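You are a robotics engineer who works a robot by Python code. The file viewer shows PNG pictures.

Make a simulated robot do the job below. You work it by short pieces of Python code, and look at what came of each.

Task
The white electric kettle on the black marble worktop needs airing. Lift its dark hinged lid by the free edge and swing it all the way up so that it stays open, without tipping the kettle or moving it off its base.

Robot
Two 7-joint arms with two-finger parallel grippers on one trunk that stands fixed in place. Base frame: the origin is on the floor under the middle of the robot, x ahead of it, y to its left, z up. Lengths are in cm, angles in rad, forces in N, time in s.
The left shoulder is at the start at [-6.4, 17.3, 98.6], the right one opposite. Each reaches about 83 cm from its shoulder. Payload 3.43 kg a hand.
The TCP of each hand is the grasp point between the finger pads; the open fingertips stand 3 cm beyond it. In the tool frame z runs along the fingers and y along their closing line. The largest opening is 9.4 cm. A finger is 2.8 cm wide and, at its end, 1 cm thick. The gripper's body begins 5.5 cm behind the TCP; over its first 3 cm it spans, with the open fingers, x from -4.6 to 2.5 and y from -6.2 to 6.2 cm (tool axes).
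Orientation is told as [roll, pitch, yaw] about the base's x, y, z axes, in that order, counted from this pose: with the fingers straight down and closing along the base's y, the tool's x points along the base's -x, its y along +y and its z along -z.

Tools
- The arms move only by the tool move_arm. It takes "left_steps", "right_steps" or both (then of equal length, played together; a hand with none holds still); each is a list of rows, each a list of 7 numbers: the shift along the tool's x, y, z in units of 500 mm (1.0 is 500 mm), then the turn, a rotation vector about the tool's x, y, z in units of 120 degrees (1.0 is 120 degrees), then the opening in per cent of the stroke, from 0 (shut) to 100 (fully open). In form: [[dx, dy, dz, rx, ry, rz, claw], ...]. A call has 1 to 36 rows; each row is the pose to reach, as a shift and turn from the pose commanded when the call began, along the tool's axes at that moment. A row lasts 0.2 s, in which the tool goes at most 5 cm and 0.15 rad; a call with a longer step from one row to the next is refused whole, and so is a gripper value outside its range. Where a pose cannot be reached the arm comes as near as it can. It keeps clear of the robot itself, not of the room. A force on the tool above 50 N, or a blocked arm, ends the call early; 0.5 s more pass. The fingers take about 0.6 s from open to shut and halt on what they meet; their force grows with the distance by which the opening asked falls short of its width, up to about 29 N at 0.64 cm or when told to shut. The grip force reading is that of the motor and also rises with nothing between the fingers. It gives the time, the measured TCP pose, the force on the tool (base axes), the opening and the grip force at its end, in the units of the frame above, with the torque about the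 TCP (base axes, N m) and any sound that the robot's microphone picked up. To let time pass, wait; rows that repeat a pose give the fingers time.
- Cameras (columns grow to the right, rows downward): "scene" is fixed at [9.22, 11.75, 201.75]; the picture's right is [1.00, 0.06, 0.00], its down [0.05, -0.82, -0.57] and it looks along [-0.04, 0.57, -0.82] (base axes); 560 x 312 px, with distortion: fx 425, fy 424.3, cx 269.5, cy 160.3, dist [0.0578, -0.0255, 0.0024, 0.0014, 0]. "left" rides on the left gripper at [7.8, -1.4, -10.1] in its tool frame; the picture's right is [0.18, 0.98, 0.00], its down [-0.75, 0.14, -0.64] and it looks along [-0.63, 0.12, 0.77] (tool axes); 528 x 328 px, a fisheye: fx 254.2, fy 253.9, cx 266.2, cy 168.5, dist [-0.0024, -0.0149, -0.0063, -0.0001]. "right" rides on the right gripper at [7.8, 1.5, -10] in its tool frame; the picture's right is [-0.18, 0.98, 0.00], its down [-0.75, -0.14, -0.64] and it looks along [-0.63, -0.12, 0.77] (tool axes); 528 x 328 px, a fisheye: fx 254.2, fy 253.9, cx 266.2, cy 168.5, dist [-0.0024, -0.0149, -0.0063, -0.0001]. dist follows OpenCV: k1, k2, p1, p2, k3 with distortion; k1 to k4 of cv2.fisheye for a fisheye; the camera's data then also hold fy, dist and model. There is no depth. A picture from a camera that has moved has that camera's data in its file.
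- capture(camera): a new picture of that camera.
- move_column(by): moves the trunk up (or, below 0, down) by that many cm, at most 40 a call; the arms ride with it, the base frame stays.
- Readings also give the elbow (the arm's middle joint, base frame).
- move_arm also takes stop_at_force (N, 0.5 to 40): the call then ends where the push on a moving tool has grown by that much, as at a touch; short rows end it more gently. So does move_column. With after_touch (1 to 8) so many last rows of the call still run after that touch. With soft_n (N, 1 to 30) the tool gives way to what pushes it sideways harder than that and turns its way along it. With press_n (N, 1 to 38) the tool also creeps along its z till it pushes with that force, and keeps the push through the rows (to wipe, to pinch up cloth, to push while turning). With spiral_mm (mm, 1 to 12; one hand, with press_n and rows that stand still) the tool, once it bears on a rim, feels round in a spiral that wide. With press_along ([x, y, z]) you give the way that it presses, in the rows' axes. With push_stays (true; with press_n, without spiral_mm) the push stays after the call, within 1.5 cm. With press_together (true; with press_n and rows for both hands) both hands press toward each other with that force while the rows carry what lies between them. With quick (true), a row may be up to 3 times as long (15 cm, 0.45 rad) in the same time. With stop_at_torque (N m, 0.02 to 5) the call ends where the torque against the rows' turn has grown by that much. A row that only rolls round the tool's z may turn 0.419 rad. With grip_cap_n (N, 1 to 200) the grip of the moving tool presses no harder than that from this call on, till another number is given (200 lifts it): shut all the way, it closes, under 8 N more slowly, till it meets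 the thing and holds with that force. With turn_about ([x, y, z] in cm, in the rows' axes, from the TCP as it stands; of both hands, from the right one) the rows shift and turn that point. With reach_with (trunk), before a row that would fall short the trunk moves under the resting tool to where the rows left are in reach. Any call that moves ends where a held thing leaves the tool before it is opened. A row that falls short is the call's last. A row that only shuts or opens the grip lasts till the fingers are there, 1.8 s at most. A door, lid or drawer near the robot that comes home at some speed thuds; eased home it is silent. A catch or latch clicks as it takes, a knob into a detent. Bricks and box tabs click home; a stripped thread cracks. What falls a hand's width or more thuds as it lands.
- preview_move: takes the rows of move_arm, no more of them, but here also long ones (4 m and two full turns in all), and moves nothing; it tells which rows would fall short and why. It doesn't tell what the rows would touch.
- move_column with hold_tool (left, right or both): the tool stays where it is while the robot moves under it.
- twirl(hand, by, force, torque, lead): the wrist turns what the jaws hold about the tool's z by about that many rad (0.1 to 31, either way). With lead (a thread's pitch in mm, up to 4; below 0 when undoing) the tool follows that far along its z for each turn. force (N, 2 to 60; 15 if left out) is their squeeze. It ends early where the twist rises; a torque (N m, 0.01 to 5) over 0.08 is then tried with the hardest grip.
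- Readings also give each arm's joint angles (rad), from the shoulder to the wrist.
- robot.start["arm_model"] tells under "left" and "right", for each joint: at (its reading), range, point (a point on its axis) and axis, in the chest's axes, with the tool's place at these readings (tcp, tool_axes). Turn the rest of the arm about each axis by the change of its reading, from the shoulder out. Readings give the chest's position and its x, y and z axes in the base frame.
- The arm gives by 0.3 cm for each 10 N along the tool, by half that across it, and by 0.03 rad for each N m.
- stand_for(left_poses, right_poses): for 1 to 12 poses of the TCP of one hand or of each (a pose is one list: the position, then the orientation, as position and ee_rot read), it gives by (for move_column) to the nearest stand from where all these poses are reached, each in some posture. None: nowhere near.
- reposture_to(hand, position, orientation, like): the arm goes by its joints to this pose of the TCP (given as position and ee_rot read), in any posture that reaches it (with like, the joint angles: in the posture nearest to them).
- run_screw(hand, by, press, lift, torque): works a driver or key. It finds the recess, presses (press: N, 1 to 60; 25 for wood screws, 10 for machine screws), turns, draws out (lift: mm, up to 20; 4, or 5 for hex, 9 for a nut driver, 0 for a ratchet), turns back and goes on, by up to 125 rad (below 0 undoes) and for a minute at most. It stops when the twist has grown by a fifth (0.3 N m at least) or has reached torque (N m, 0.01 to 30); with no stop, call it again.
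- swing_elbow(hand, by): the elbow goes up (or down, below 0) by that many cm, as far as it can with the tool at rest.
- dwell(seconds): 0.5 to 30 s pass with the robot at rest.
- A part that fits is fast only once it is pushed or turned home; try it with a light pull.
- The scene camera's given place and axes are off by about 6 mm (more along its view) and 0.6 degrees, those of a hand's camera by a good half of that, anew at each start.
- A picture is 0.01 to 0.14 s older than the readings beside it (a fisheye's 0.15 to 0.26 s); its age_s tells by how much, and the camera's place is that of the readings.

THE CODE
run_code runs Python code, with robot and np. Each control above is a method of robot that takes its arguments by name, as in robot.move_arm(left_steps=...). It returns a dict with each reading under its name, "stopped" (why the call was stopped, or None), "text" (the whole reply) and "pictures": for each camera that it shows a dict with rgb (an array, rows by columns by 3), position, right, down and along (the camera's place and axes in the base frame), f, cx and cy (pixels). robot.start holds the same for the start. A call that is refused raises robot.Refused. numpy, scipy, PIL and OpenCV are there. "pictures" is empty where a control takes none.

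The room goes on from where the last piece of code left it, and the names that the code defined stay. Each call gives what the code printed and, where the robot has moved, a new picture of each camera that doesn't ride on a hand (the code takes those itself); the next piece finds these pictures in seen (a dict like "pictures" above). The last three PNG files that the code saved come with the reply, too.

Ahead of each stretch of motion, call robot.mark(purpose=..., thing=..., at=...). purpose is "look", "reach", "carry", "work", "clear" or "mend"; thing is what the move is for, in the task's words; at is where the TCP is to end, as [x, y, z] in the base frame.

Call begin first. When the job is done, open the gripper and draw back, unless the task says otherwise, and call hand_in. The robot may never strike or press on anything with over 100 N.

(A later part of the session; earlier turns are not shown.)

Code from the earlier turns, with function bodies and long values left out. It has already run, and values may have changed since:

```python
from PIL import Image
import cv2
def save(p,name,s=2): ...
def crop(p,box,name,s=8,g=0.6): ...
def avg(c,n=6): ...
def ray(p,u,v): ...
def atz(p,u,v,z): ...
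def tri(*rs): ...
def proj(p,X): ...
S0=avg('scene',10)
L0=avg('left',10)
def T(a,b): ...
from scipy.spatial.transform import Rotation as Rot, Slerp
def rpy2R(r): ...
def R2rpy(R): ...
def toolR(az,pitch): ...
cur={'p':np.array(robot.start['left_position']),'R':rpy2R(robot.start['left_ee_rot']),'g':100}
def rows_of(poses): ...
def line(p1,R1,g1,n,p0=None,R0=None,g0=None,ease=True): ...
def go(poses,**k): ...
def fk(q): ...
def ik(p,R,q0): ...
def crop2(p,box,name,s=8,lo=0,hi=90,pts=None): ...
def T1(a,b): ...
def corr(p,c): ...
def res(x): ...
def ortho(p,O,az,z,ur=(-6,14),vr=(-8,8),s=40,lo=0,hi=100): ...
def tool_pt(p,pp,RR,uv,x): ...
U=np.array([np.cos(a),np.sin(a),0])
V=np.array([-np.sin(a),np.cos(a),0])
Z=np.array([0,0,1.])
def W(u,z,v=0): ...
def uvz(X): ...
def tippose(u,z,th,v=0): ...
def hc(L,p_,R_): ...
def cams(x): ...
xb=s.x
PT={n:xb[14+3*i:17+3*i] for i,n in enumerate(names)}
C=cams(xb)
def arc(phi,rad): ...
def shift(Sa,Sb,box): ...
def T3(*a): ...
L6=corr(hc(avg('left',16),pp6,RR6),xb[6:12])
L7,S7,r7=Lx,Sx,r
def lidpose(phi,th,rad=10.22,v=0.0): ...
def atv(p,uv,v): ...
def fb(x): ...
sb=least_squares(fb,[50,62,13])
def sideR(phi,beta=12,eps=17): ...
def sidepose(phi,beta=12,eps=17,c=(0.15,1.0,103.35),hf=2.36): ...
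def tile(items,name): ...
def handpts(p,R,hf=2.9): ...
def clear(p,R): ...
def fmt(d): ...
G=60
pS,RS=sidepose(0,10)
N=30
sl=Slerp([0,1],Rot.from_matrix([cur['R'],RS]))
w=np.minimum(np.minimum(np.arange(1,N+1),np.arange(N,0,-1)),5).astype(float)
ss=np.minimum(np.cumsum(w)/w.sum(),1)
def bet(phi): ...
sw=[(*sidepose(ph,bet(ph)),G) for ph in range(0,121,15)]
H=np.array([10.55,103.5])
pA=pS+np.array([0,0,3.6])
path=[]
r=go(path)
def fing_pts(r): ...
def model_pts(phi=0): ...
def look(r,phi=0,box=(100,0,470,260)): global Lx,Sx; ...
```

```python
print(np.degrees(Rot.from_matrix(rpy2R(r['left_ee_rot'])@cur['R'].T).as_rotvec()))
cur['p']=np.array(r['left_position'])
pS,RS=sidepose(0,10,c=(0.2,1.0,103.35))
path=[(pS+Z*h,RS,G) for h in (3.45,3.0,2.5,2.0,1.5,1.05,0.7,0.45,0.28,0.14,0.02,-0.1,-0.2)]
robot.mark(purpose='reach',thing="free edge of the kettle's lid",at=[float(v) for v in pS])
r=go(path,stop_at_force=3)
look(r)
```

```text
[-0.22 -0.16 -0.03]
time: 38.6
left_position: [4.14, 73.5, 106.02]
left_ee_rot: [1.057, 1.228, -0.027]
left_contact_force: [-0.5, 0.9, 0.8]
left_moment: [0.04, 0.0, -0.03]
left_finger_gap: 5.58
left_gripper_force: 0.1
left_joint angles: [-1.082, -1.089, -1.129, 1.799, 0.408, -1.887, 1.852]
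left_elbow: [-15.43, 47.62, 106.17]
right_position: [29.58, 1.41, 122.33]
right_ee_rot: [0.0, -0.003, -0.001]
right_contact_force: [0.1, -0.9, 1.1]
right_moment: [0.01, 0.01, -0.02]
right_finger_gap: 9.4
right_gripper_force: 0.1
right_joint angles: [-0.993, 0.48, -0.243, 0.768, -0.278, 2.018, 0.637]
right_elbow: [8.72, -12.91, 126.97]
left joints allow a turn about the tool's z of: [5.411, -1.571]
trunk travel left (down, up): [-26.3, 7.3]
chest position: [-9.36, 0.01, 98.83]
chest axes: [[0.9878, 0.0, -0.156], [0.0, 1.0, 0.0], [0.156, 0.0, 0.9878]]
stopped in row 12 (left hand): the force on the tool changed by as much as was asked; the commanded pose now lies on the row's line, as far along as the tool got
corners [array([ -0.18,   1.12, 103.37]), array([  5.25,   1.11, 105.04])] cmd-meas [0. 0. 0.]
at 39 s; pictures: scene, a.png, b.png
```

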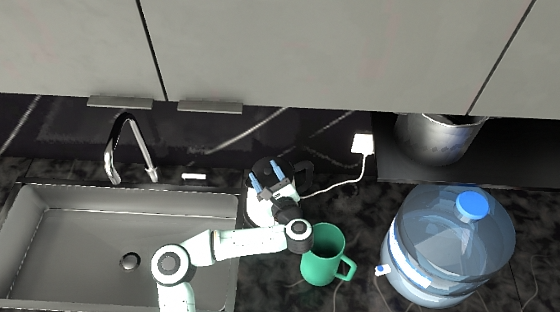

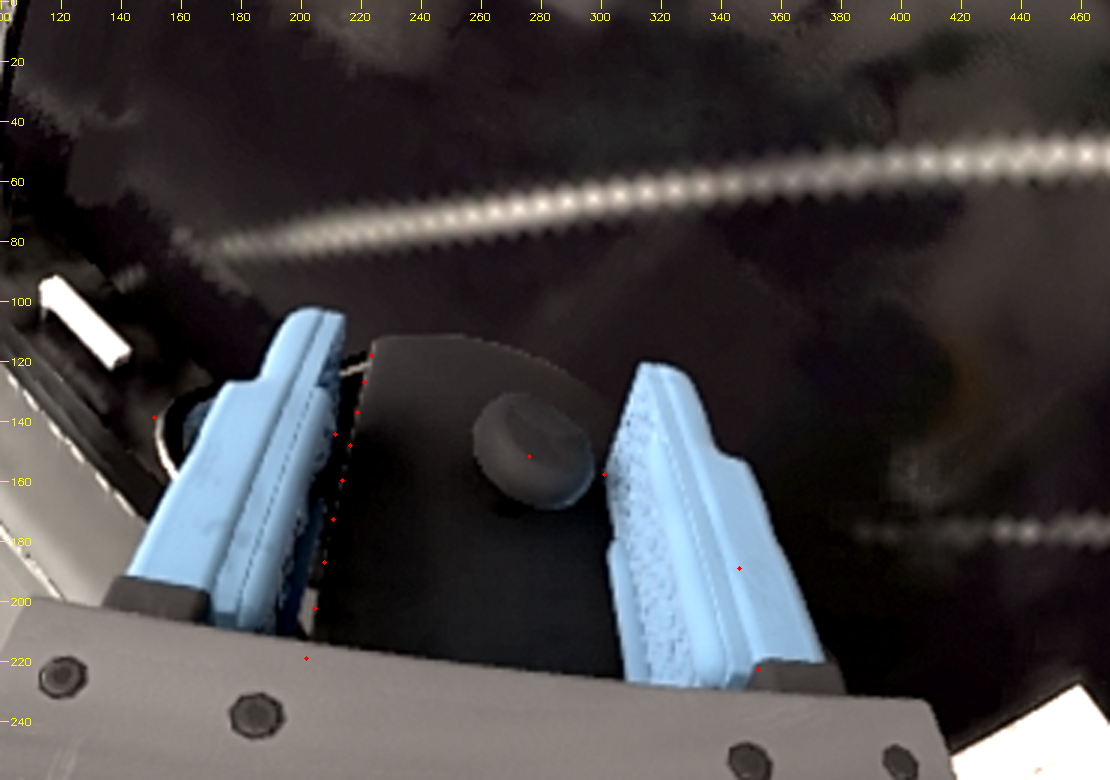

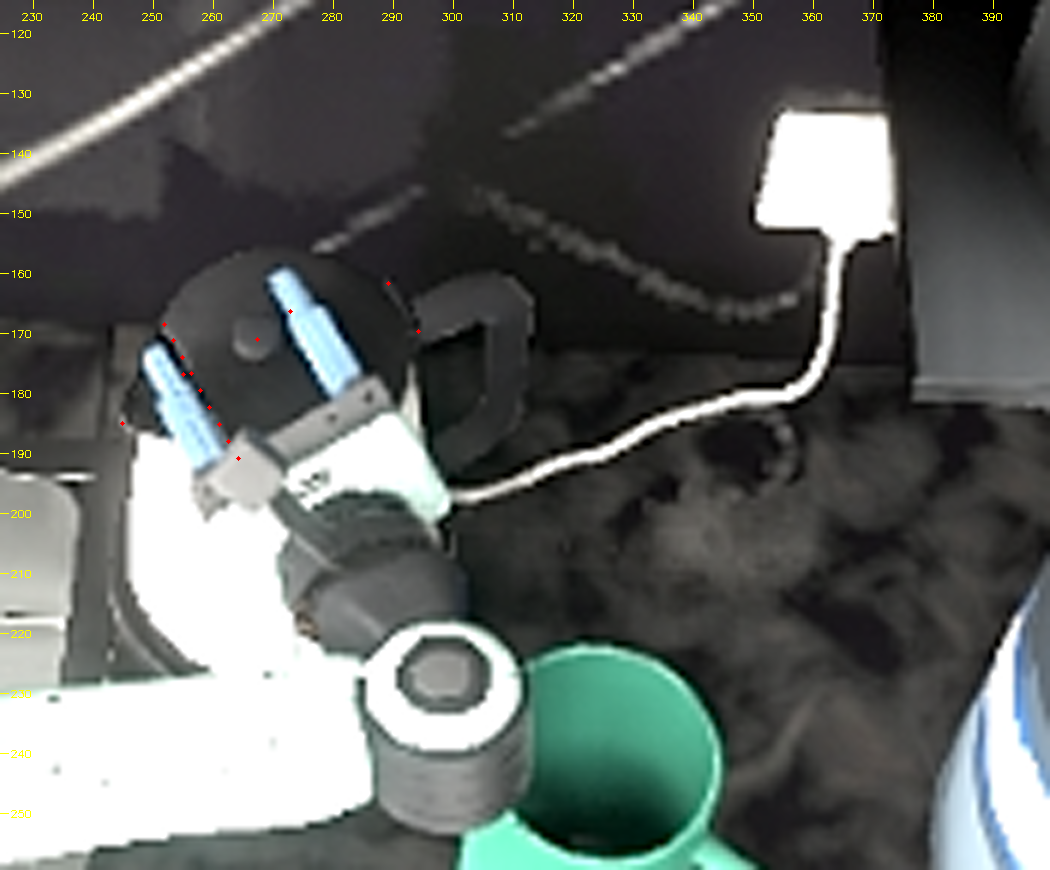

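```python
pp9=np.array(r['left_position']);RR9=rpy2R(r['left_ee_rot'])
kb=atz(Lx,297.5,156,105.75);ed=atz(Lx,217,148,103.38)
yk=(RR9.T@(kb-pp9));ye=(RR9.T@(ed-pp9));print(uvz(kb),uvz(ed),yk,ye)
dy=float(np.clip((yk[1]+ye[1])/2,-.15,.15));print(dy)
G=42
pC=pp9+RR9[:,1]*dy-Z*0.17
path=[(pp9+(pC-pp9)*0.5,RR9,54),(pC,RR9,48),(pC,RR9,G),(pC,RR9,G),(pC,RR9,G)]
robot.mark(purpose='reach',thing="free edge of the kettle's lid",at=[float(v) for v in pC])
r=go(path,grip_cap_n=14)
look(r)
```

```text
[  4.46   0.29 105.75] [  0.22   0.99 103.38] [-0.65  2.3   2.03] [-1.53 -2.46  2.89]
-0.08063662857939624
time: 39.7
left_position: [4.13, 73.46, 105.76]
left_ee_rot: [1.06, 1.227, -0.023]
left_contact_force: [-0.1, 0.9, 2.2]
left_mean force: [-0.45, 0.04, 2.67]
left_moment: [0.04, 0.02, -0.01]
left_finger_gap: 4.63
left_gripper_force: 14.1
left_joint angles: [-1.08, -1.093, -1.131, 1.805, 0.405, -1.887, 1.855]
left_elbow: [-15.76, 47.23, 106.27]
right_position: [29.57, 1.4, 122.33]
right_ee_rot: [0.002, -0.003, -0.001]
right_contact_force: [0.1, -0.2, -0.3]
right_mean force: [0.0, -0.23, -0.39]
right_moment: [0.01, 0.01, -0.03]
right_finger_gap: 9.4
right_gripper_force: 0.0
right_joint angles: [-0.993, 0.48, -0.243, 0.768, -0.278, 2.018, 0.637]
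right_elbow: [8.72, -12.91, 126.97]
left joints allow a turn about the tool's z of: [5.411, -1.571]
trunk travel left (down, up): [-26.3, 7.3]
chest position: [-9.37, -0.01, 98.83]
chest axes: [[0.9878, 0.0, -0.1559], [0.0, 1.0, 0.0002], [0.1559, -0.0002, 0.9878]]
corners [array([  0.24,   1.09, 103.25]), array([  4.77,   1.09, 104.64])] cmd-meas [-0.05  0.03  0.07]
at 40 s; pictures: scene, a.png, b.png
```

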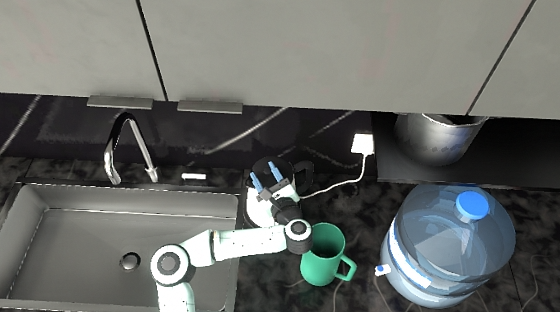

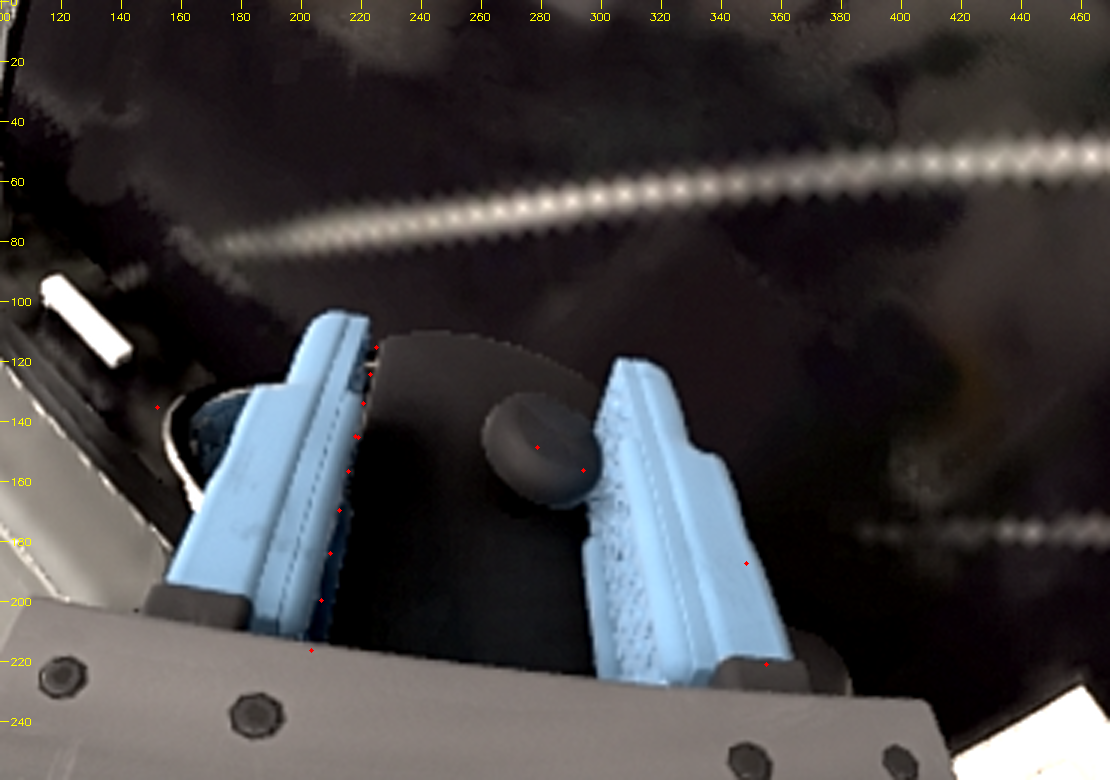

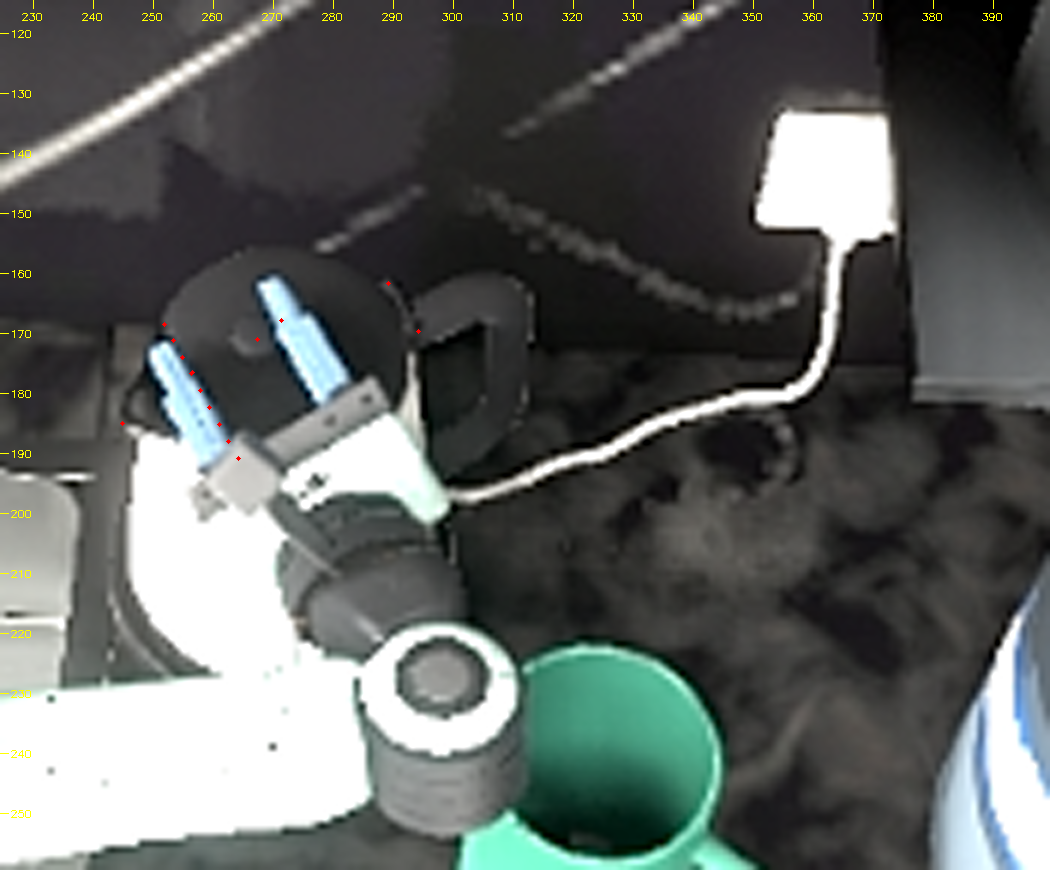

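```python
Lg,Sg=Lx,Sx
pG,RG=np.array(r['left_position'])+Z*0.03,cur['R'].copy()
cur['p']=np.array(r['left_position'])
cE=W(0.24,103.35,1.0);cK=W(4.45,105.85,0.2)
def swing(phi,db=0,Hh=None):
    Hh=W(H[0],H[1]) if Hh is None else Hh
    ax=(cK-cE)/np.linalg.norm(cK-cE)*.5+RG[:,1]*.5;ax/=np.linalg.norm(ax);m=(cE+cK)/2
    Pv=Rot.from_rotvec(ax*np.radians(db)).as_matrix()
    p=m+Pv@(pG-m);R=Pv@RG
    Q=Rot.from_rotvec(V*np.radians(phi)).as_matrix()
    return Hh+Q@(p-Hh),Q@R,G
for db in(0,5):
    print(db,swing(0,db)[1][:,2]);[print(ph,fmt(clear(*swing(ph,db)[:2]))) for ph in(60,75,85,95,110)]
phis=[0.7,2,4,6.5,9.5,13,17,21,25,29,33,37,41,45,49,53,56.5,59,60,60,60]
path=[swing(p) for p in phis]
print(robot.preview_move(left_steps=rows_of(path))['text'])
robot.mark(purpose='work',thing="kettle's lid, swung up by its free edge",at=[float(v) for v in path[-1][0]])
r=go(path,stop_at_force=12)
look(r,60)
```

```text
0 [-0.44  0.88 -0.17]
60 {'fing_kettle': 1.6, 'body_kettle': 3.4, 'mug': 8.0, 'bottle': 10.3, 'shelf': 5.3}
75 {'fing_kettle': 1.6, 'body_kettle': 3.7, 'mug': 8.0, 'bottle': 7.8, 'shelf': 3.0}
85 {'fing_kettle': 1.7, 'body_kettle': 3.8, 'mug': 7.9, 'bottle': 6.2, 'shelf': 2.2}
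95 {'fing_kettle': 1.9, 'body_kettle': 4.0, 'mug': 7.5, 'bottle': 5.0, 'shelf': 1.2}
110 {'fing_kettle': 2.5, 'body_kettle': 4.2, 'mug': 6.6, 'bottle': 3.3, 'shelf': 3.7}
5 [-0.47  0.88 -0.09]
60 {'fing_kettle': 1.7, 'body_kettle': 2.8, 'mug': 7.1, 'bottle': 11.2, 'shelf': 6.9}
75 {'fing_kettle': 1.7, 'body_kettle': 3.0, 'mug': 7.2, 'bottle': 8.8, 'shelf': 3.5}
85 {'fing_kettle': 1.7, 'body_kettle': 3.2, 'mug': 7.1, 'bottle': 7.4, 'shelf': 2.6}
95 {'fing_kettle': 2.0, 'body_kettle': 3.3, 'mug': 6.5, 'bottle': 6.1, 'shelf': 1.5}
110 {'fing_kettle': 2.6, 'body_kettle': 3.5, 'mug': 5.5, 'bottle': 4.4, 'shelf': 4.2}
every row is in reach
time: 44.6
left_position: [9.5, 76.52, 112.09]
left_ee_rot: [-1.383, 0.804, -2.367]
left_contact_force: [-1.0, 0.6, 3.1]
left_mean force: [-1.13, 0.12, 2.24]
left_moment: [0.15, 0.05, 0.21]
left_finger_gap: 4.6
left_gripper_force: 13.0
left_joint angles: [-1.375, -0.738, -1.494, 1.295, 0.668, -1.815, 0.862]
left_elbow: [-4.92, 46.08, 113.65]
right_position: [29.56, 1.4, 122.34]
right_ee_rot: [0.002, -0.003, -0.001]
right_contact_force: [0.0, -0.1, -0.1]
right_mean force: [0.33, -0.2, -0.31]
right_moment: [0.03, -0.03, -0.01]
right_finger_gap: 9.4
right_gripper_force: 0.0
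right_joint angles: [-0.993, 0.48, -0.243, 0.768, -0.278, 2.018, 0.637]
right_elbow: [8.72, -12.91, 126.97]
left joints allow a turn about the tool's z of: [4.014, -2.967]
trunk travel left (down, up): [-26.3, 7.3]
chest position: [-9.38, -0.0, 98.83]
chest axes: [[0.9878, 0.0, -0.1558], [0.0, 1.0, 0.0002], [0.1558, -0.0002, 0.9878]]
corners [array([  5.1,   1.1, 112.3]), array([  8.54,   1.1 , 109.09])] cmd-meas [ 0.1  -0.02  0.01]
at 45 s; pictures: scene, a.png, b.png
```

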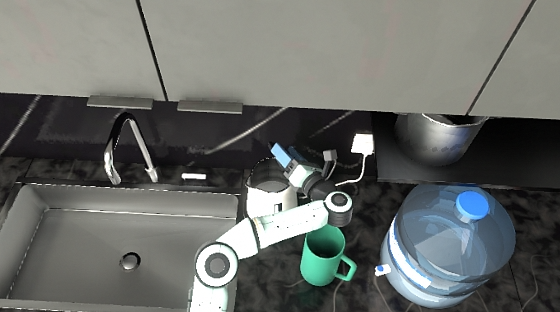

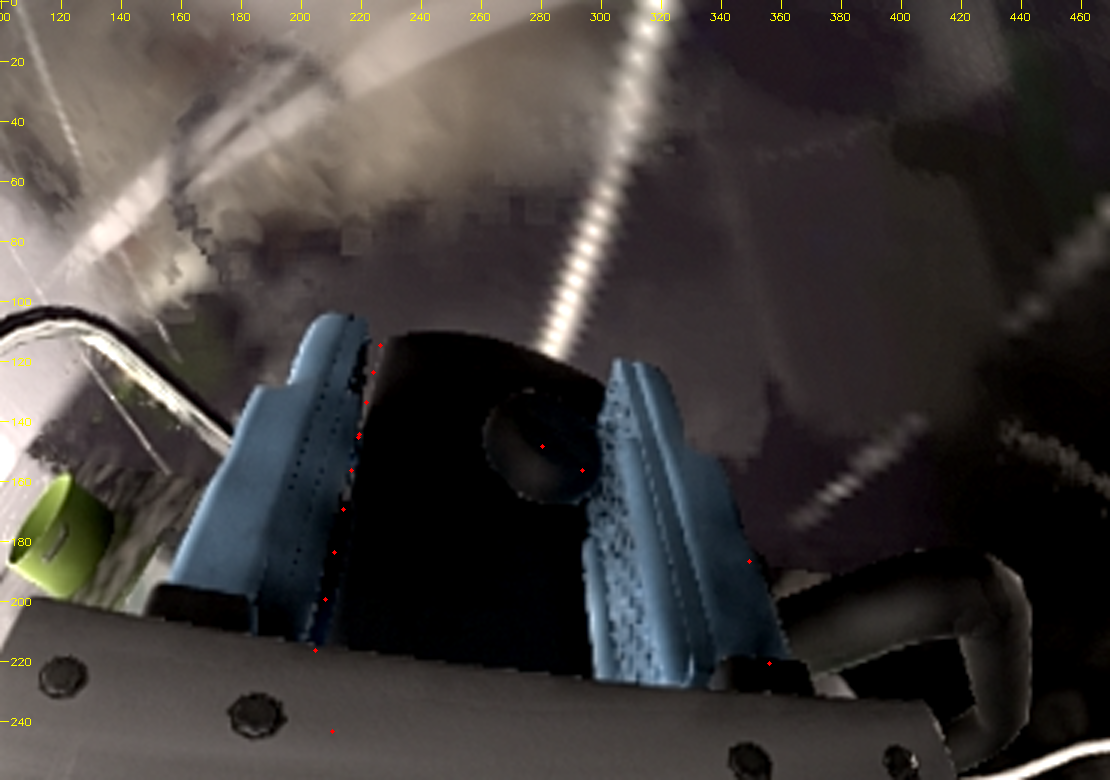

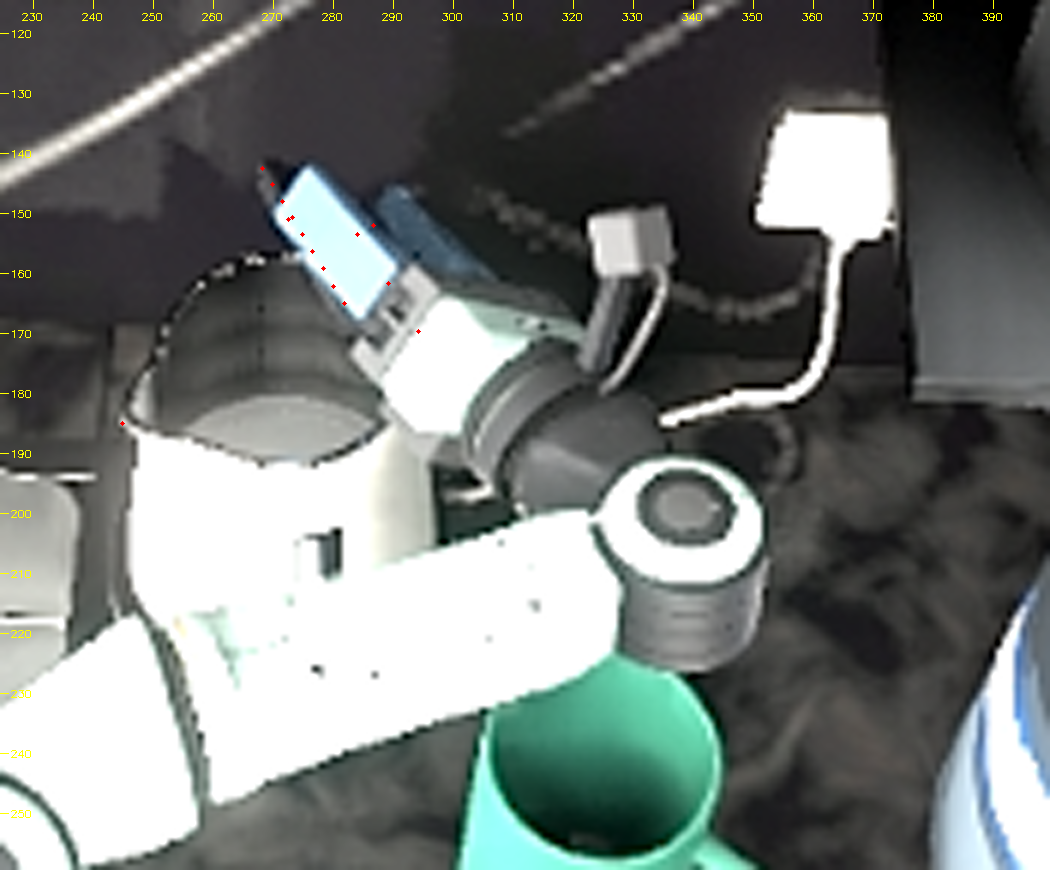

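```python
Cp=np.array(r['chest position']);CA=np.array(r['chest axes']).T
def housing(q,rad=3.0,hl=4.8):
    p,R,pts=fk(q);w=pts[5];f_=w-pts[4];ax=np.cross(f_,R[:,2]);ax/=np.linalg.norm(ax)
    e1=R[:,2];e2=np.cross(ax,e1)
    A=np.array([w+s*hl*ax+rad*(np.cos(t)*e1+np.sin(t)*e2) for s in(-1,1) for t in np.linspace(0,6.28,16)])
    B=p+np.array([[8.5+a,-1.5+b,-11+c] for a in(-1.5,1.5) for b in(-1.4,1.4) for c in(-1.5,1.5)])@R.T
    return A,B
q=np.array(r['left_joint angles'])
crop2(Sx,(280,130,400,250),'b.png',8,5,255,np.vstack(housing(q)))
for DB in(0,4):
    q=np.array(r['left_joint angles'])
    for ph in range(65,125,5):
        p,R,_=swing(ph,np.interp(ph,[65,90],[0,DB]));q,e=ik(p,R,q)
        A,B=housing(q);dd=lambda X:np.min(np.linalg.norm(np.maximum(np.array([30,65.6,118.8])-X,0),axis=1))
        print(DB,ph,round(dd(A),1),round(dd(B),1),round(np.min(np.hypot(*(A[:,:2]-sb.x[:2]).T))-12.8,1))
```

```text
0 65 5.9 6.8 11.7
0 70 4.9 5.6 10.9
0 75 4.0 4.4 10.0
0 80 3.1 3.4 9.2
0 85 2.2 2.9 8.5
0 90 1.6 2.0 7.8
0 95 1.5 1.8 7.1
0 100 2.0 2.9 6.5
0 105 2.6 4.2 6.0
0 110 3.3 5.6 5.5
0 115 4.1 6.8 4.9
0 120 4.9 8.1 4.5
4 65 5.9 6.8 11.7
4 70 5.1 5.6 11.1
4 75 4.4 4.5 10.5
4 80 3.8 3.6 9.9
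4 85 3.3 3.3 9.4
4 90 3.1 2.4 8.8
4 95 2.8 2.1 8.2
4 100 2.8 3.0 7.5
4 105 3.1 4.3 6.9
4 110 3.6 5.6 6.4
4 115 4.2 6.8 5.9
4 120 4.9 8.0 5.4
at 45 s; pictures: b.png
```

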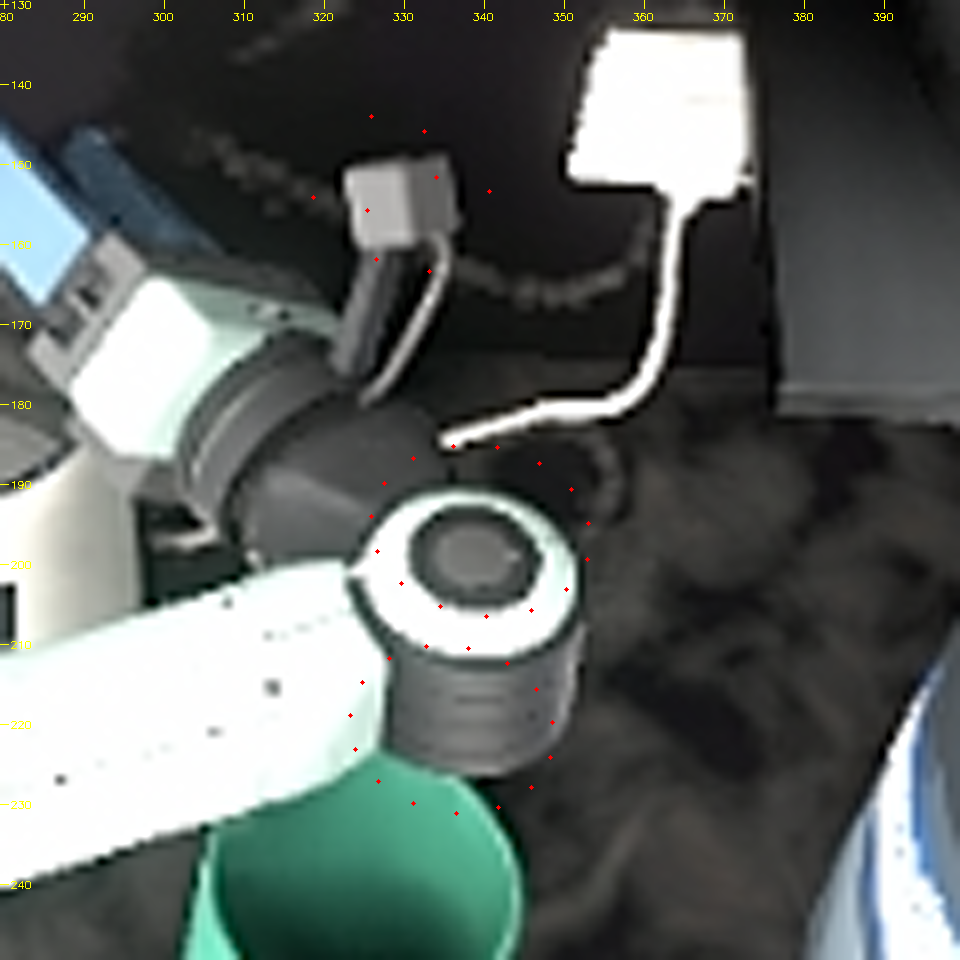

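```python
def swing2(ph,dr=0.06):
    p,R,g=swing(ph);a=np.radians(ph);return p+dr*(-np.cos(a)*U+np.sin(a)*Z),R,g
phis=[61.5,64,67,70,73,76,79,81.5,84]+list(np.arange(86,113,1.6))
path=[swing2(p) for p in phis]
print(robot.preview_move(left_steps=rows_of(path))['text'])
robot.mark(purpose='work',thing="kettle's lid, swung fully open",at=[float(v) for v in path[-1][0]])
r=go(path,stop_at_force=2.5)
def phi_of(r): return np.degrees(Rot.from_matrix(rpy2R(r['left_ee_rot'])@RG.T).as_rotvec()@V)
print(phi_of(r))
look(r,phi_of(r))
```

```text
every row is in reach
time: 46.9
left_position: [12.05, 77.87, 112.47]
left_ee_rot: [-1.475, 0.488, -2.422]
left_contact_force: [0.8, -0.7, 0.4]
left_moment: [0.12, 0.14, 0.06]
left_finger_gap: 4.6
left_gripper_force: 12.8
left_joint angles: [-1.574, -0.731, -1.679, 1.094, 0.642, -1.78, 0.517]
left_elbow: [-0.6, 45.76, 112.51]
right_position: [29.58, 1.4, 122.34]
right_ee_rot: [0.002, -0.003, -0.001]
right_contact_force: [-0.5, 0.4, 0.0]
right_moment: [0.0, 0.01, -0.04]
right_finger_gap: 9.4
right_gripper_force: 0.1
right_joint angles: [-0.993, 0.482, -0.243, 0.768, -0.278, 2.018, 0.637]
right_elbow: [8.72, -12.91, 126.97]
left joints allow a turn about the tool's z of: [3.665, -3.142]
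trunk travel left (down, up): [-26.3, 7.3]
chest position: [-9.36, -0.01, 98.83]
chest axes: [[0.9878, 0.0, -0.156], [0.0, 1.0, 0.0002], [0.156, -0.0002, 0.9878]]
stopped in row 9 (left hand): the force on the tool changed by as much as was asked; the commanded pose now lies on the row's line, as far along as the tool got
78.56970389461158
corners [array([  8.2 ,   1.01, 113.63]), array([ 10.44,   1.02, 109.49])] cmd-meas [0. 0. 0.]
at 47 s; pictures: scene, a.png, b.png
```

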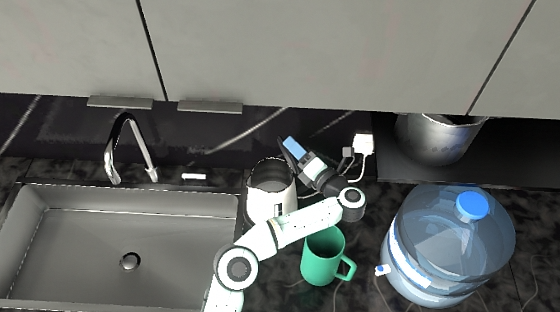

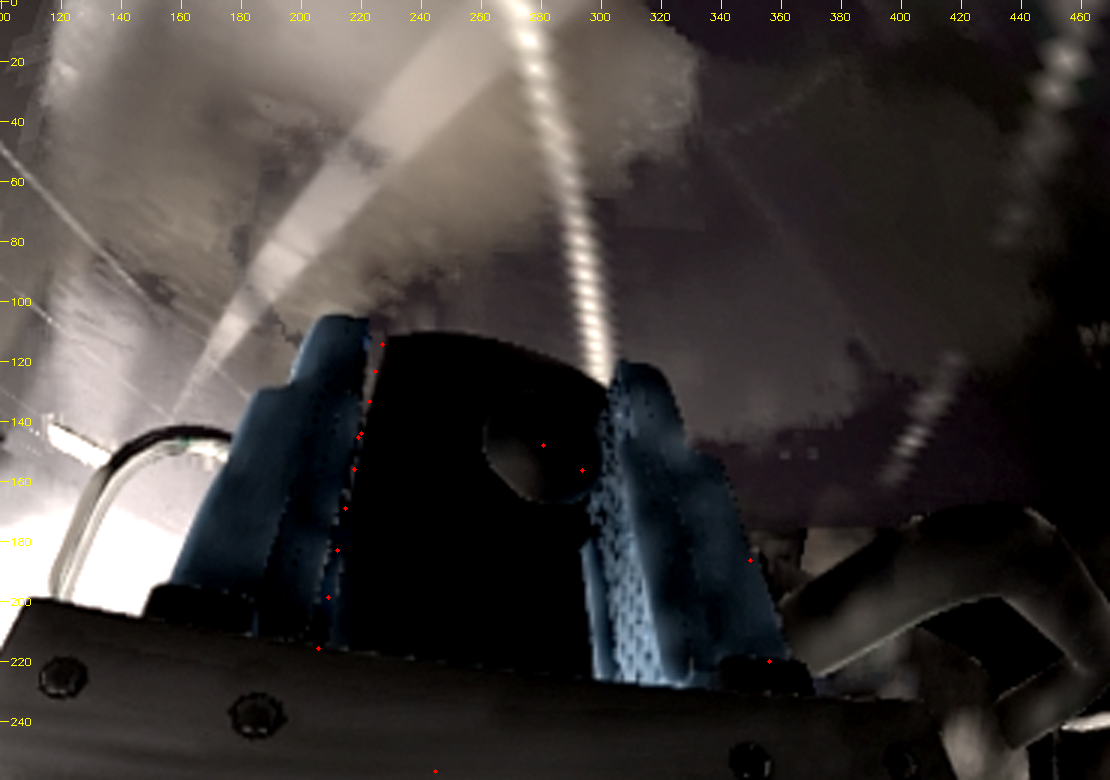

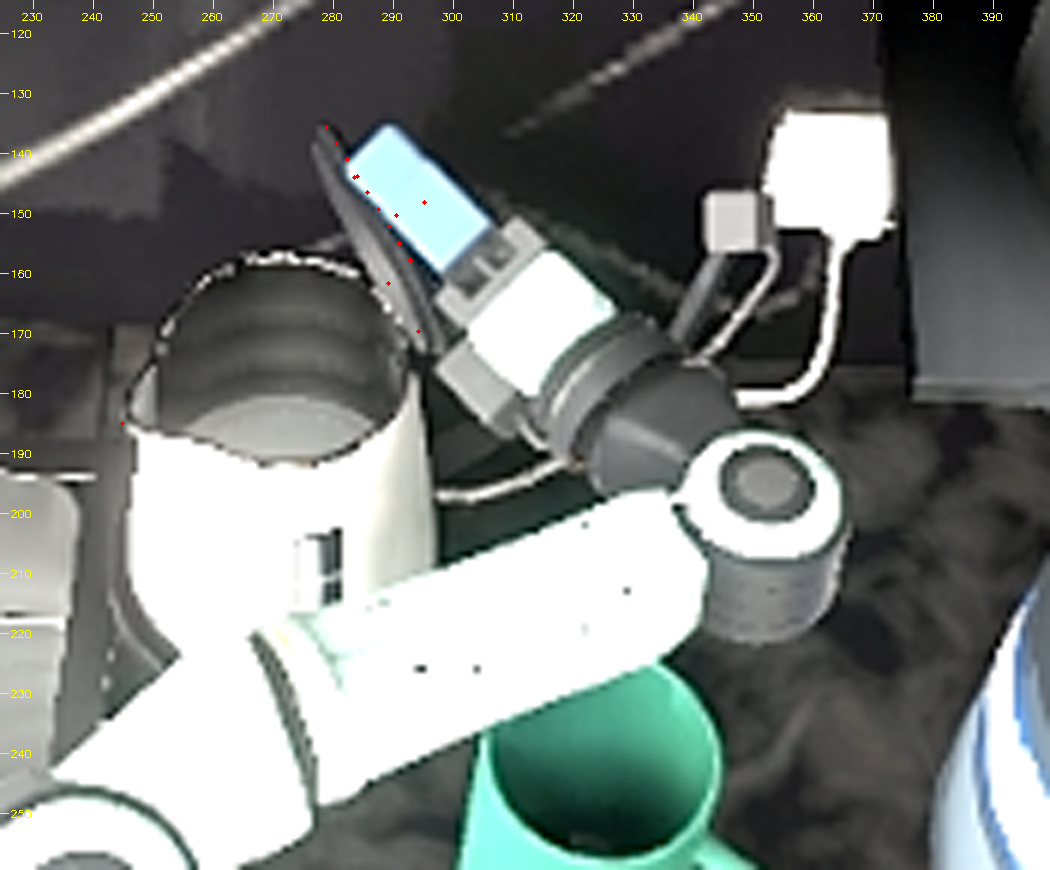

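```python
def frep(r):
    ph=np.radians(phi_of(r));F=np.array(r.get('left_mean force',r['left_contact_force']));Mo=np.array(r['left_moment'])
    rad=-np.cos(ph)*U+np.sin(ph)*Z;tan=np.sin(ph)*U+np.cos(ph)*Z
    tq=(np.cross((np.array(r['left_position'])-W(H[0],H[1]))/100,F)+Mo)@V
    print('phi',round(np.degrees(ph),1),'F rad/tan/v',np.array([F@rad,F@tan,F@V]),'hinge torque',round(tq,3),'kettle shift',shift(S0,Sx,(238,188,256,212)),shift(Sref,Sx,(242,154,276,198)))
Sref=Sx
path=[swing2(p,0.08) for p in [79.5,80.7,82,83.2,84,84,84,84]]
robot.mark(purpose='work',thing="kettle's lid, swung fully open",at=[float(v) for v in path[-1][0]])
r=go(path,stop_at_force=5)
look(r,phi_of(r));frep(r)
```

```text
time: 48.7
left_position: [12.73, 78.46, 112.37]
left_ee_rot: [-1.496, 0.403, -2.434]
left_contact_force: [-0.8, -0.6, 1.0]
left_mean force: [-1.13, -1.45, 1.99]
left_moment: [0.14, 0.02, 0.1]
left_finger_gap: 4.6
left_gripper_force: 12.5
left_joint angles: [-1.63, -0.74, -1.728, 1.037, 0.627, -1.766, 0.422]
left_elbow: [0.53, 45.93, 111.71]
right_position: [29.57, 1.37, 122.34]
right_ee_rot: [0.002, -0.003, 0.001]
right_contact_force: [-0.2, -0.5, -0.3]
right_mean force: [-0.11, -0.18, 0.11]
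right_moment: [0.01, 0.02, 0.0]
right_finger_gap: 9.4
right_gripper_force: 0.2
right_joint angles: [-0.993, 0.48, -0.243, 0.768, -0.278, 2.018, 0.637]
right_elbow: [8.72, -12.91, 126.97]
left joints allow a turn about the tool's z of: [3.491, -3.316]
trunk travel left (down, up): [-26.3, 7.3]
chest position: [-9.37, -0.03, 98.83]
chest axes: [[0.9878, 0.0001, -0.1559], [0.0, 1.0, 0.0004], [0.1559, -0.0004, 0.9878]]
corners [array([  9.21,   1.2 , 113.77]), array([ 11.08,   1.2 , 109.46])] cmd-meas [ 0.03 -0.12  0.01]
phi 83.6 F rad/tan/v [ 2.17 -1.46 -0.71] hinge torque -0.229 kettle shift (array([0.17, 0.18], dtype=float32), 0.983) (array([0.01, 0.06], dtype=float32), 0.988)
at 49 s; pictures: scene, a.png, b.png
```

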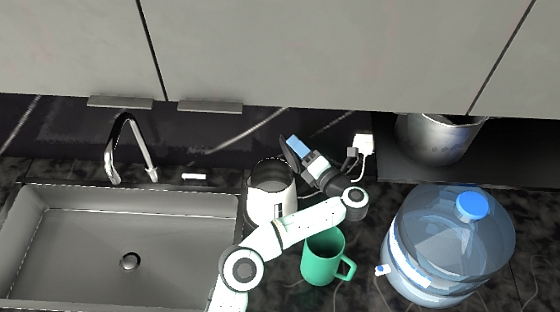

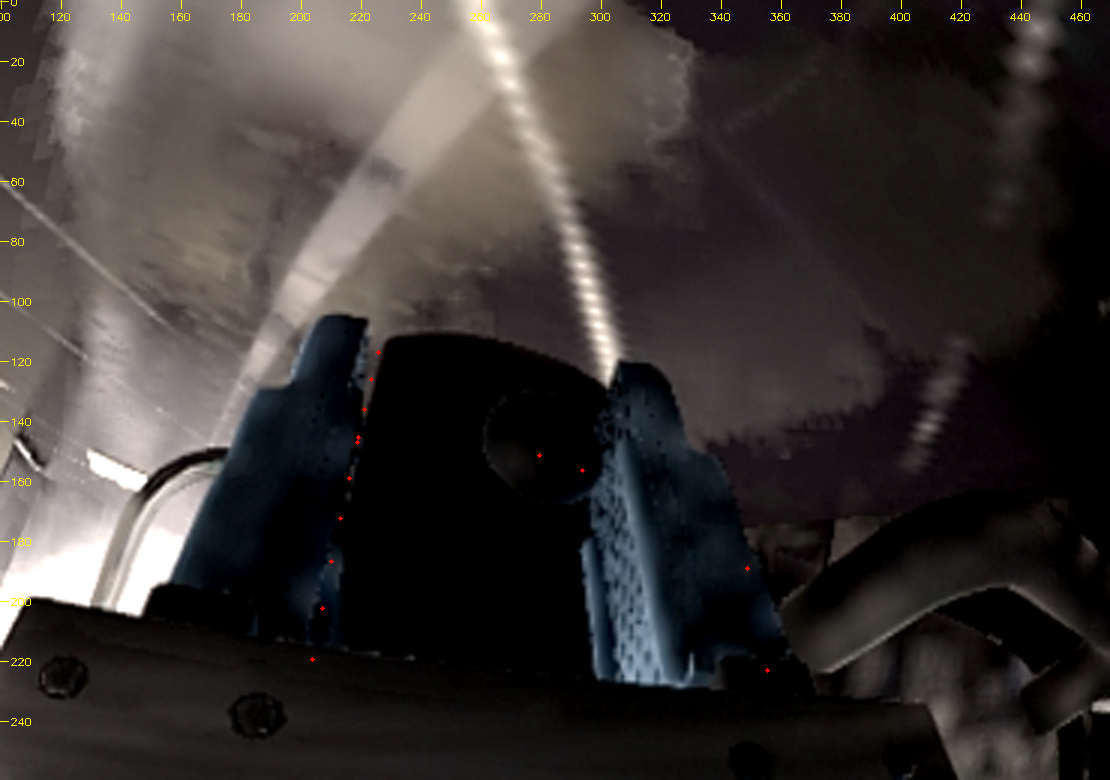

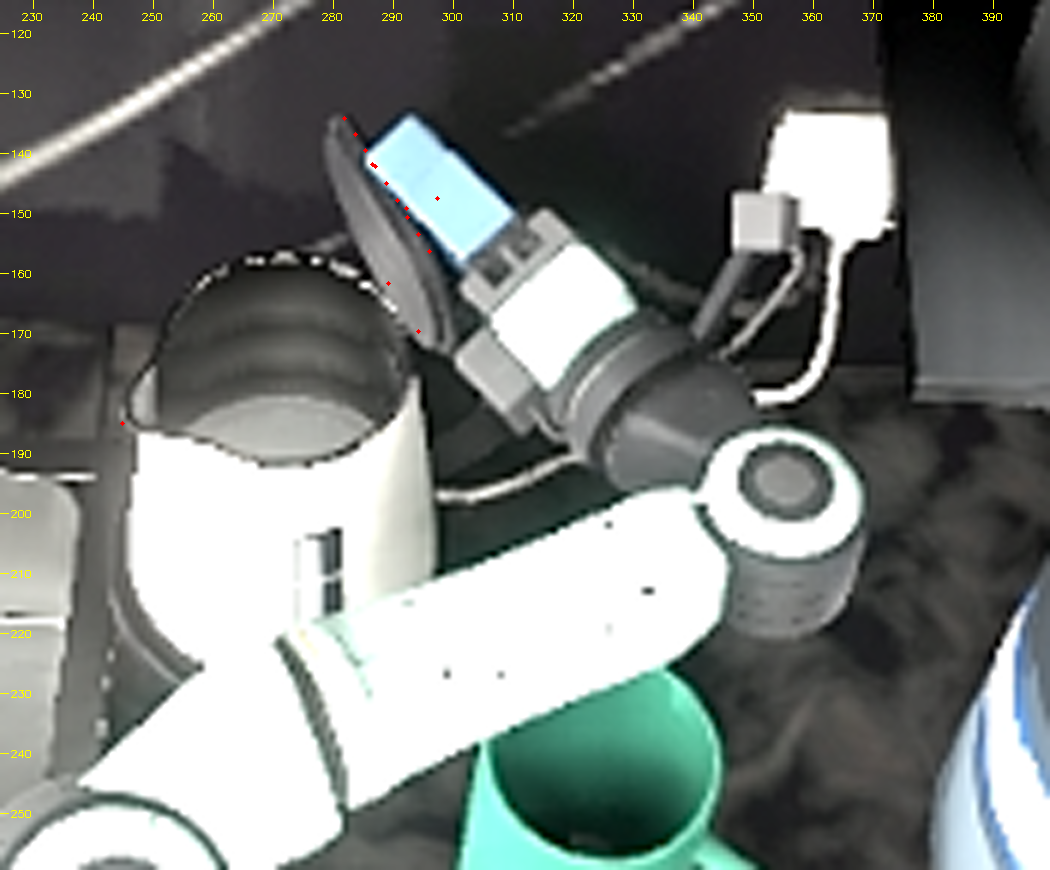

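```python
path=[swing2(p,0.11) for p in [85,86.3,87.7,89.1,90.5,91.8,93,93.5,93.5,93.5,93.5]]
robot.mark(purpose='work',thing="kettle's lid, swung fully open",at=[float(v) for v in path[-1][0]])
r=go(path,stop_at_force=2.5)
look(r,phi_of(r));frep(r)
```

```text
time: 50.8
left_position: [13.69, 78.95, 112.27]
left_ee_rot: [-1.529, 0.265, -2.441]
left_contact_force: [-4.3, -1.9, 0.5]
left_moment: [-0.1, 0.35, 0.0]
left_finger_gap: 4.37
left_gripper_force: 12.2
left_joint angles: [-1.71, -0.757, -1.798, 0.951, 0.599, -1.745, 0.272]
left_elbow: [2.29, 45.86, 111.03]
right_position: [29.53, 1.39, 122.35]
right_ee_rot: [0.002, -0.005, -0.001]
right_contact_force: [-0.8, 0.4, 0.6]
right_moment: [-0.01, 0.02, 0.01]
right_finger_gap: 9.4
right_gripper_force: 0.1
right_joint angles: [-0.993, 0.48, -0.243, 0.768, -0.278, 2.018, 0.637]
right_elbow: [8.72, -12.91, 126.97]
left joints allow a turn about the tool's z of: [3.316, -3.316]
trunk travel left (down, up): [-26.3, 7.3]
chest position: [-9.4, -0.01, 98.82]
chest axes: [[0.9878, 0.0, -0.1556], [0.0, 1.0, 0.0002], [0.1556, -0.0002, 0.9878]]
stopped in row 8 (left hand): the force on the tool changed by as much as was asked; the commanded pose now lies on the row's line, as far along as the tool got
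corners [array([ 10.53,   1.13, 113.94]), array([ 11.71,   1.17, 109.63])] cmd-meas [0. 0. 0.]
phi 91.7 F rad/tan/v [ 0.36 -4.69  0.46] hinge torque -0.069 kettle shift (array([0.42, 0.21], dtype=float32), 0.944) (array([ 1.51, -2.06], dtype=float32), 0.955)
at 51 s; pictures: scene, a.png, b.png
```

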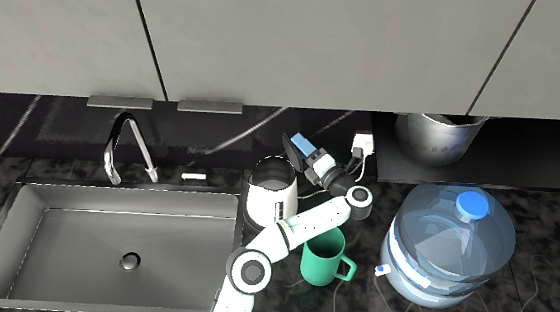

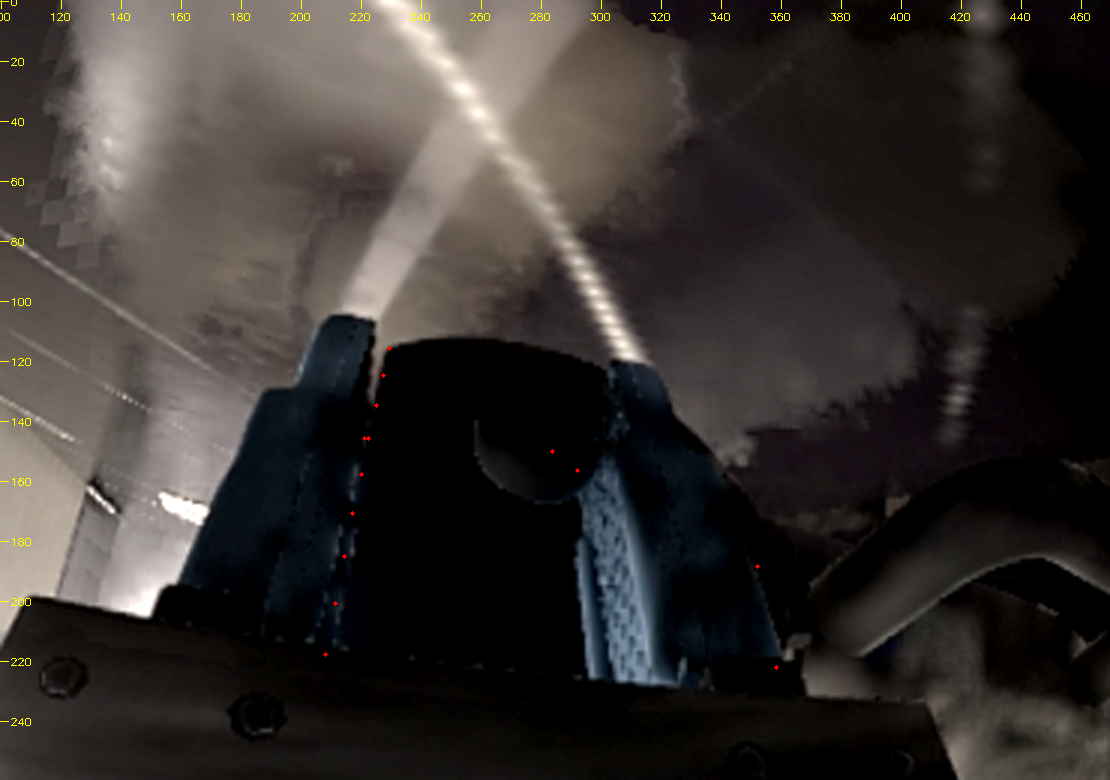

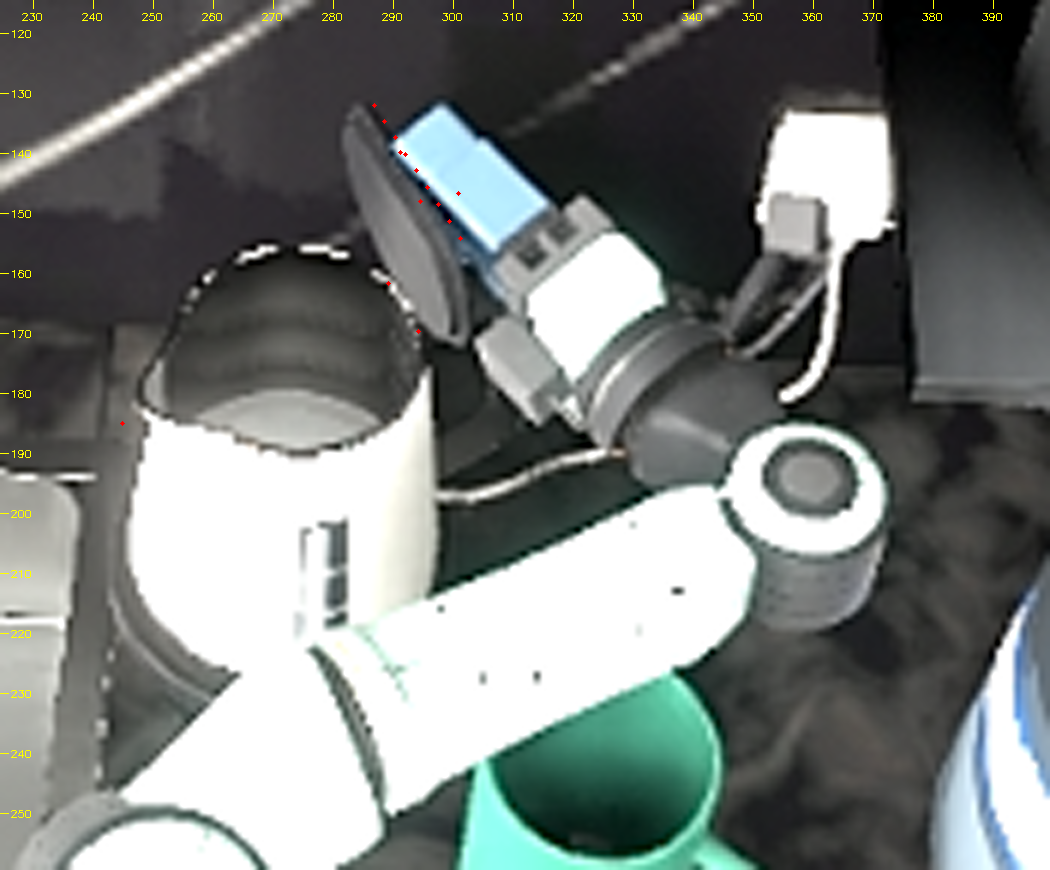

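```python
St=Sx
Pv=W(11.5,86.3)
def tilt(X,a): return Pv+(Rot.from_rotvec(V*np.radians(a)).as_matrix()@(X-Pv))
al=[]
for X,box in [(W(-3.5,103.3),(243,176,258,192)),(W(1.8,103.3,-5.3),(258,186,288,197)),(W(3.2,98,-6.7),(272,198,286,214))]:
    x0,y0,x1,y1=box
    A=cv2.resize(Sref['rgb'].mean(2).astype(np.float32),None,fx=6,fy=6,interpolation=cv2.INTER_CUBIC);B=cv2.resize(St['rgb'].mean(2).astype(np.float32),None,fx=6,fy=6,interpolation=cv2.INTER_CUBIC)
    m=cv2.matchTemplate(B[(y0-5)*6:(y1+5)*6,(x0-5)*6:(x1+5)*6],A[y0*6:y1*6,x0*6:x1*6],cv2.TM_CCOEFF_NORMED)
    dd=np.array(cv2.minMaxLoc(m)[3])/6-5
    J=proj(St,tilt(X,1))[0]-proj(St,X)[0];al.append(dd@J/(J@J));print(dd,J,al[-1])
a=float(np.clip(np.median(al),1.8,2.8));print(a)
path=[]
for s_ in (0.12,0.3,0.5,0.68,0.82,0.93,1,1,1,1):
    path.append((tilt(cur['p'],-a*s_),Rot.from_rotvec(V*np.radians(-a*s_*1.3)).as_matrix()@cur['R'],G))
robot.mark(purpose='mend',thing="kettle, eased level on its base with the lid at its stop",at=[float(v) for v in path[-1][0]])
r=go(path)
look(r,82);frep(r)
```

```text
[ 1.83 -2.33] [ 0.97 -0.91] 2.2101698023520897
[ 2.33 -1.83] [ 1.   -0.73] 2.383018734270792
[ 1.17 -1.67] [ 0.67 -0.54] 2.2677866056831184
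2.2677866056831184
time: 53.1
left_position: [12.85, 78.49, 112.33]
left_ee_rot: [-1.507, 0.328, -2.44]
left_contact_force: [0.7, 0.9, -0.3]
left_mean force: [-0.64, -0.72, -0.58]
left_moment: [0.01, -0.02, 0.01]
left_finger_gap: 4.89
left_gripper_force: 0.1
left_joint angles: [-1.646, -0.742, -1.747, 1.023, 0.62, -1.761, 0.349]
left_elbow: [1.06, 45.77, 111.98]
right_position: [29.58, 1.41, 122.33]
right_ee_rot: [0.002, -0.003, -0.001]
right_contact_force: [0.0, -0.1, 0.6]
right_mean force: [0.16, -0.34, 0.07]
right_moment: [0.0, -0.03, -0.02]
right_finger_gap: 9.4
right_gripper_force: 0.0
right_joint angles: [-0.993, 0.482, -0.243, 0.768, -0.278, 2.018, 0.637]
right_elbow: [8.72, -12.91, 126.97]
left joints allow a turn about the tool's z of: [3.491, -3.316]
trunk travel left (down, up): [-26.3, 7.3]
chest position: [-9.36, -0.0, 98.83]
chest axes: [[0.9878, 0.0, -0.156], [0.0, 1.0, 0.0001], [0.156, -0.0001, 0.9878]]
stopped in row 10 (left hand): the held thing left the tool; the commanded pose is now the measured one
corners [array([  9.4 ,   1.18, 114.06]), array([ 11.03,   1.16, 109.34])] cmd-meas [0. 0. 0.]
phi 87.9 F rad/tan/v [-0.55 -0.93 -0.31] hinge torque -0.094 kettle shift (array([ 0.6 , -0.21], dtype=float32), 0.99) (array([ 0.5 , -0.07], dtype=float32), 0.975)
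at 53 s; pictures: scene, a.png, b.png
```

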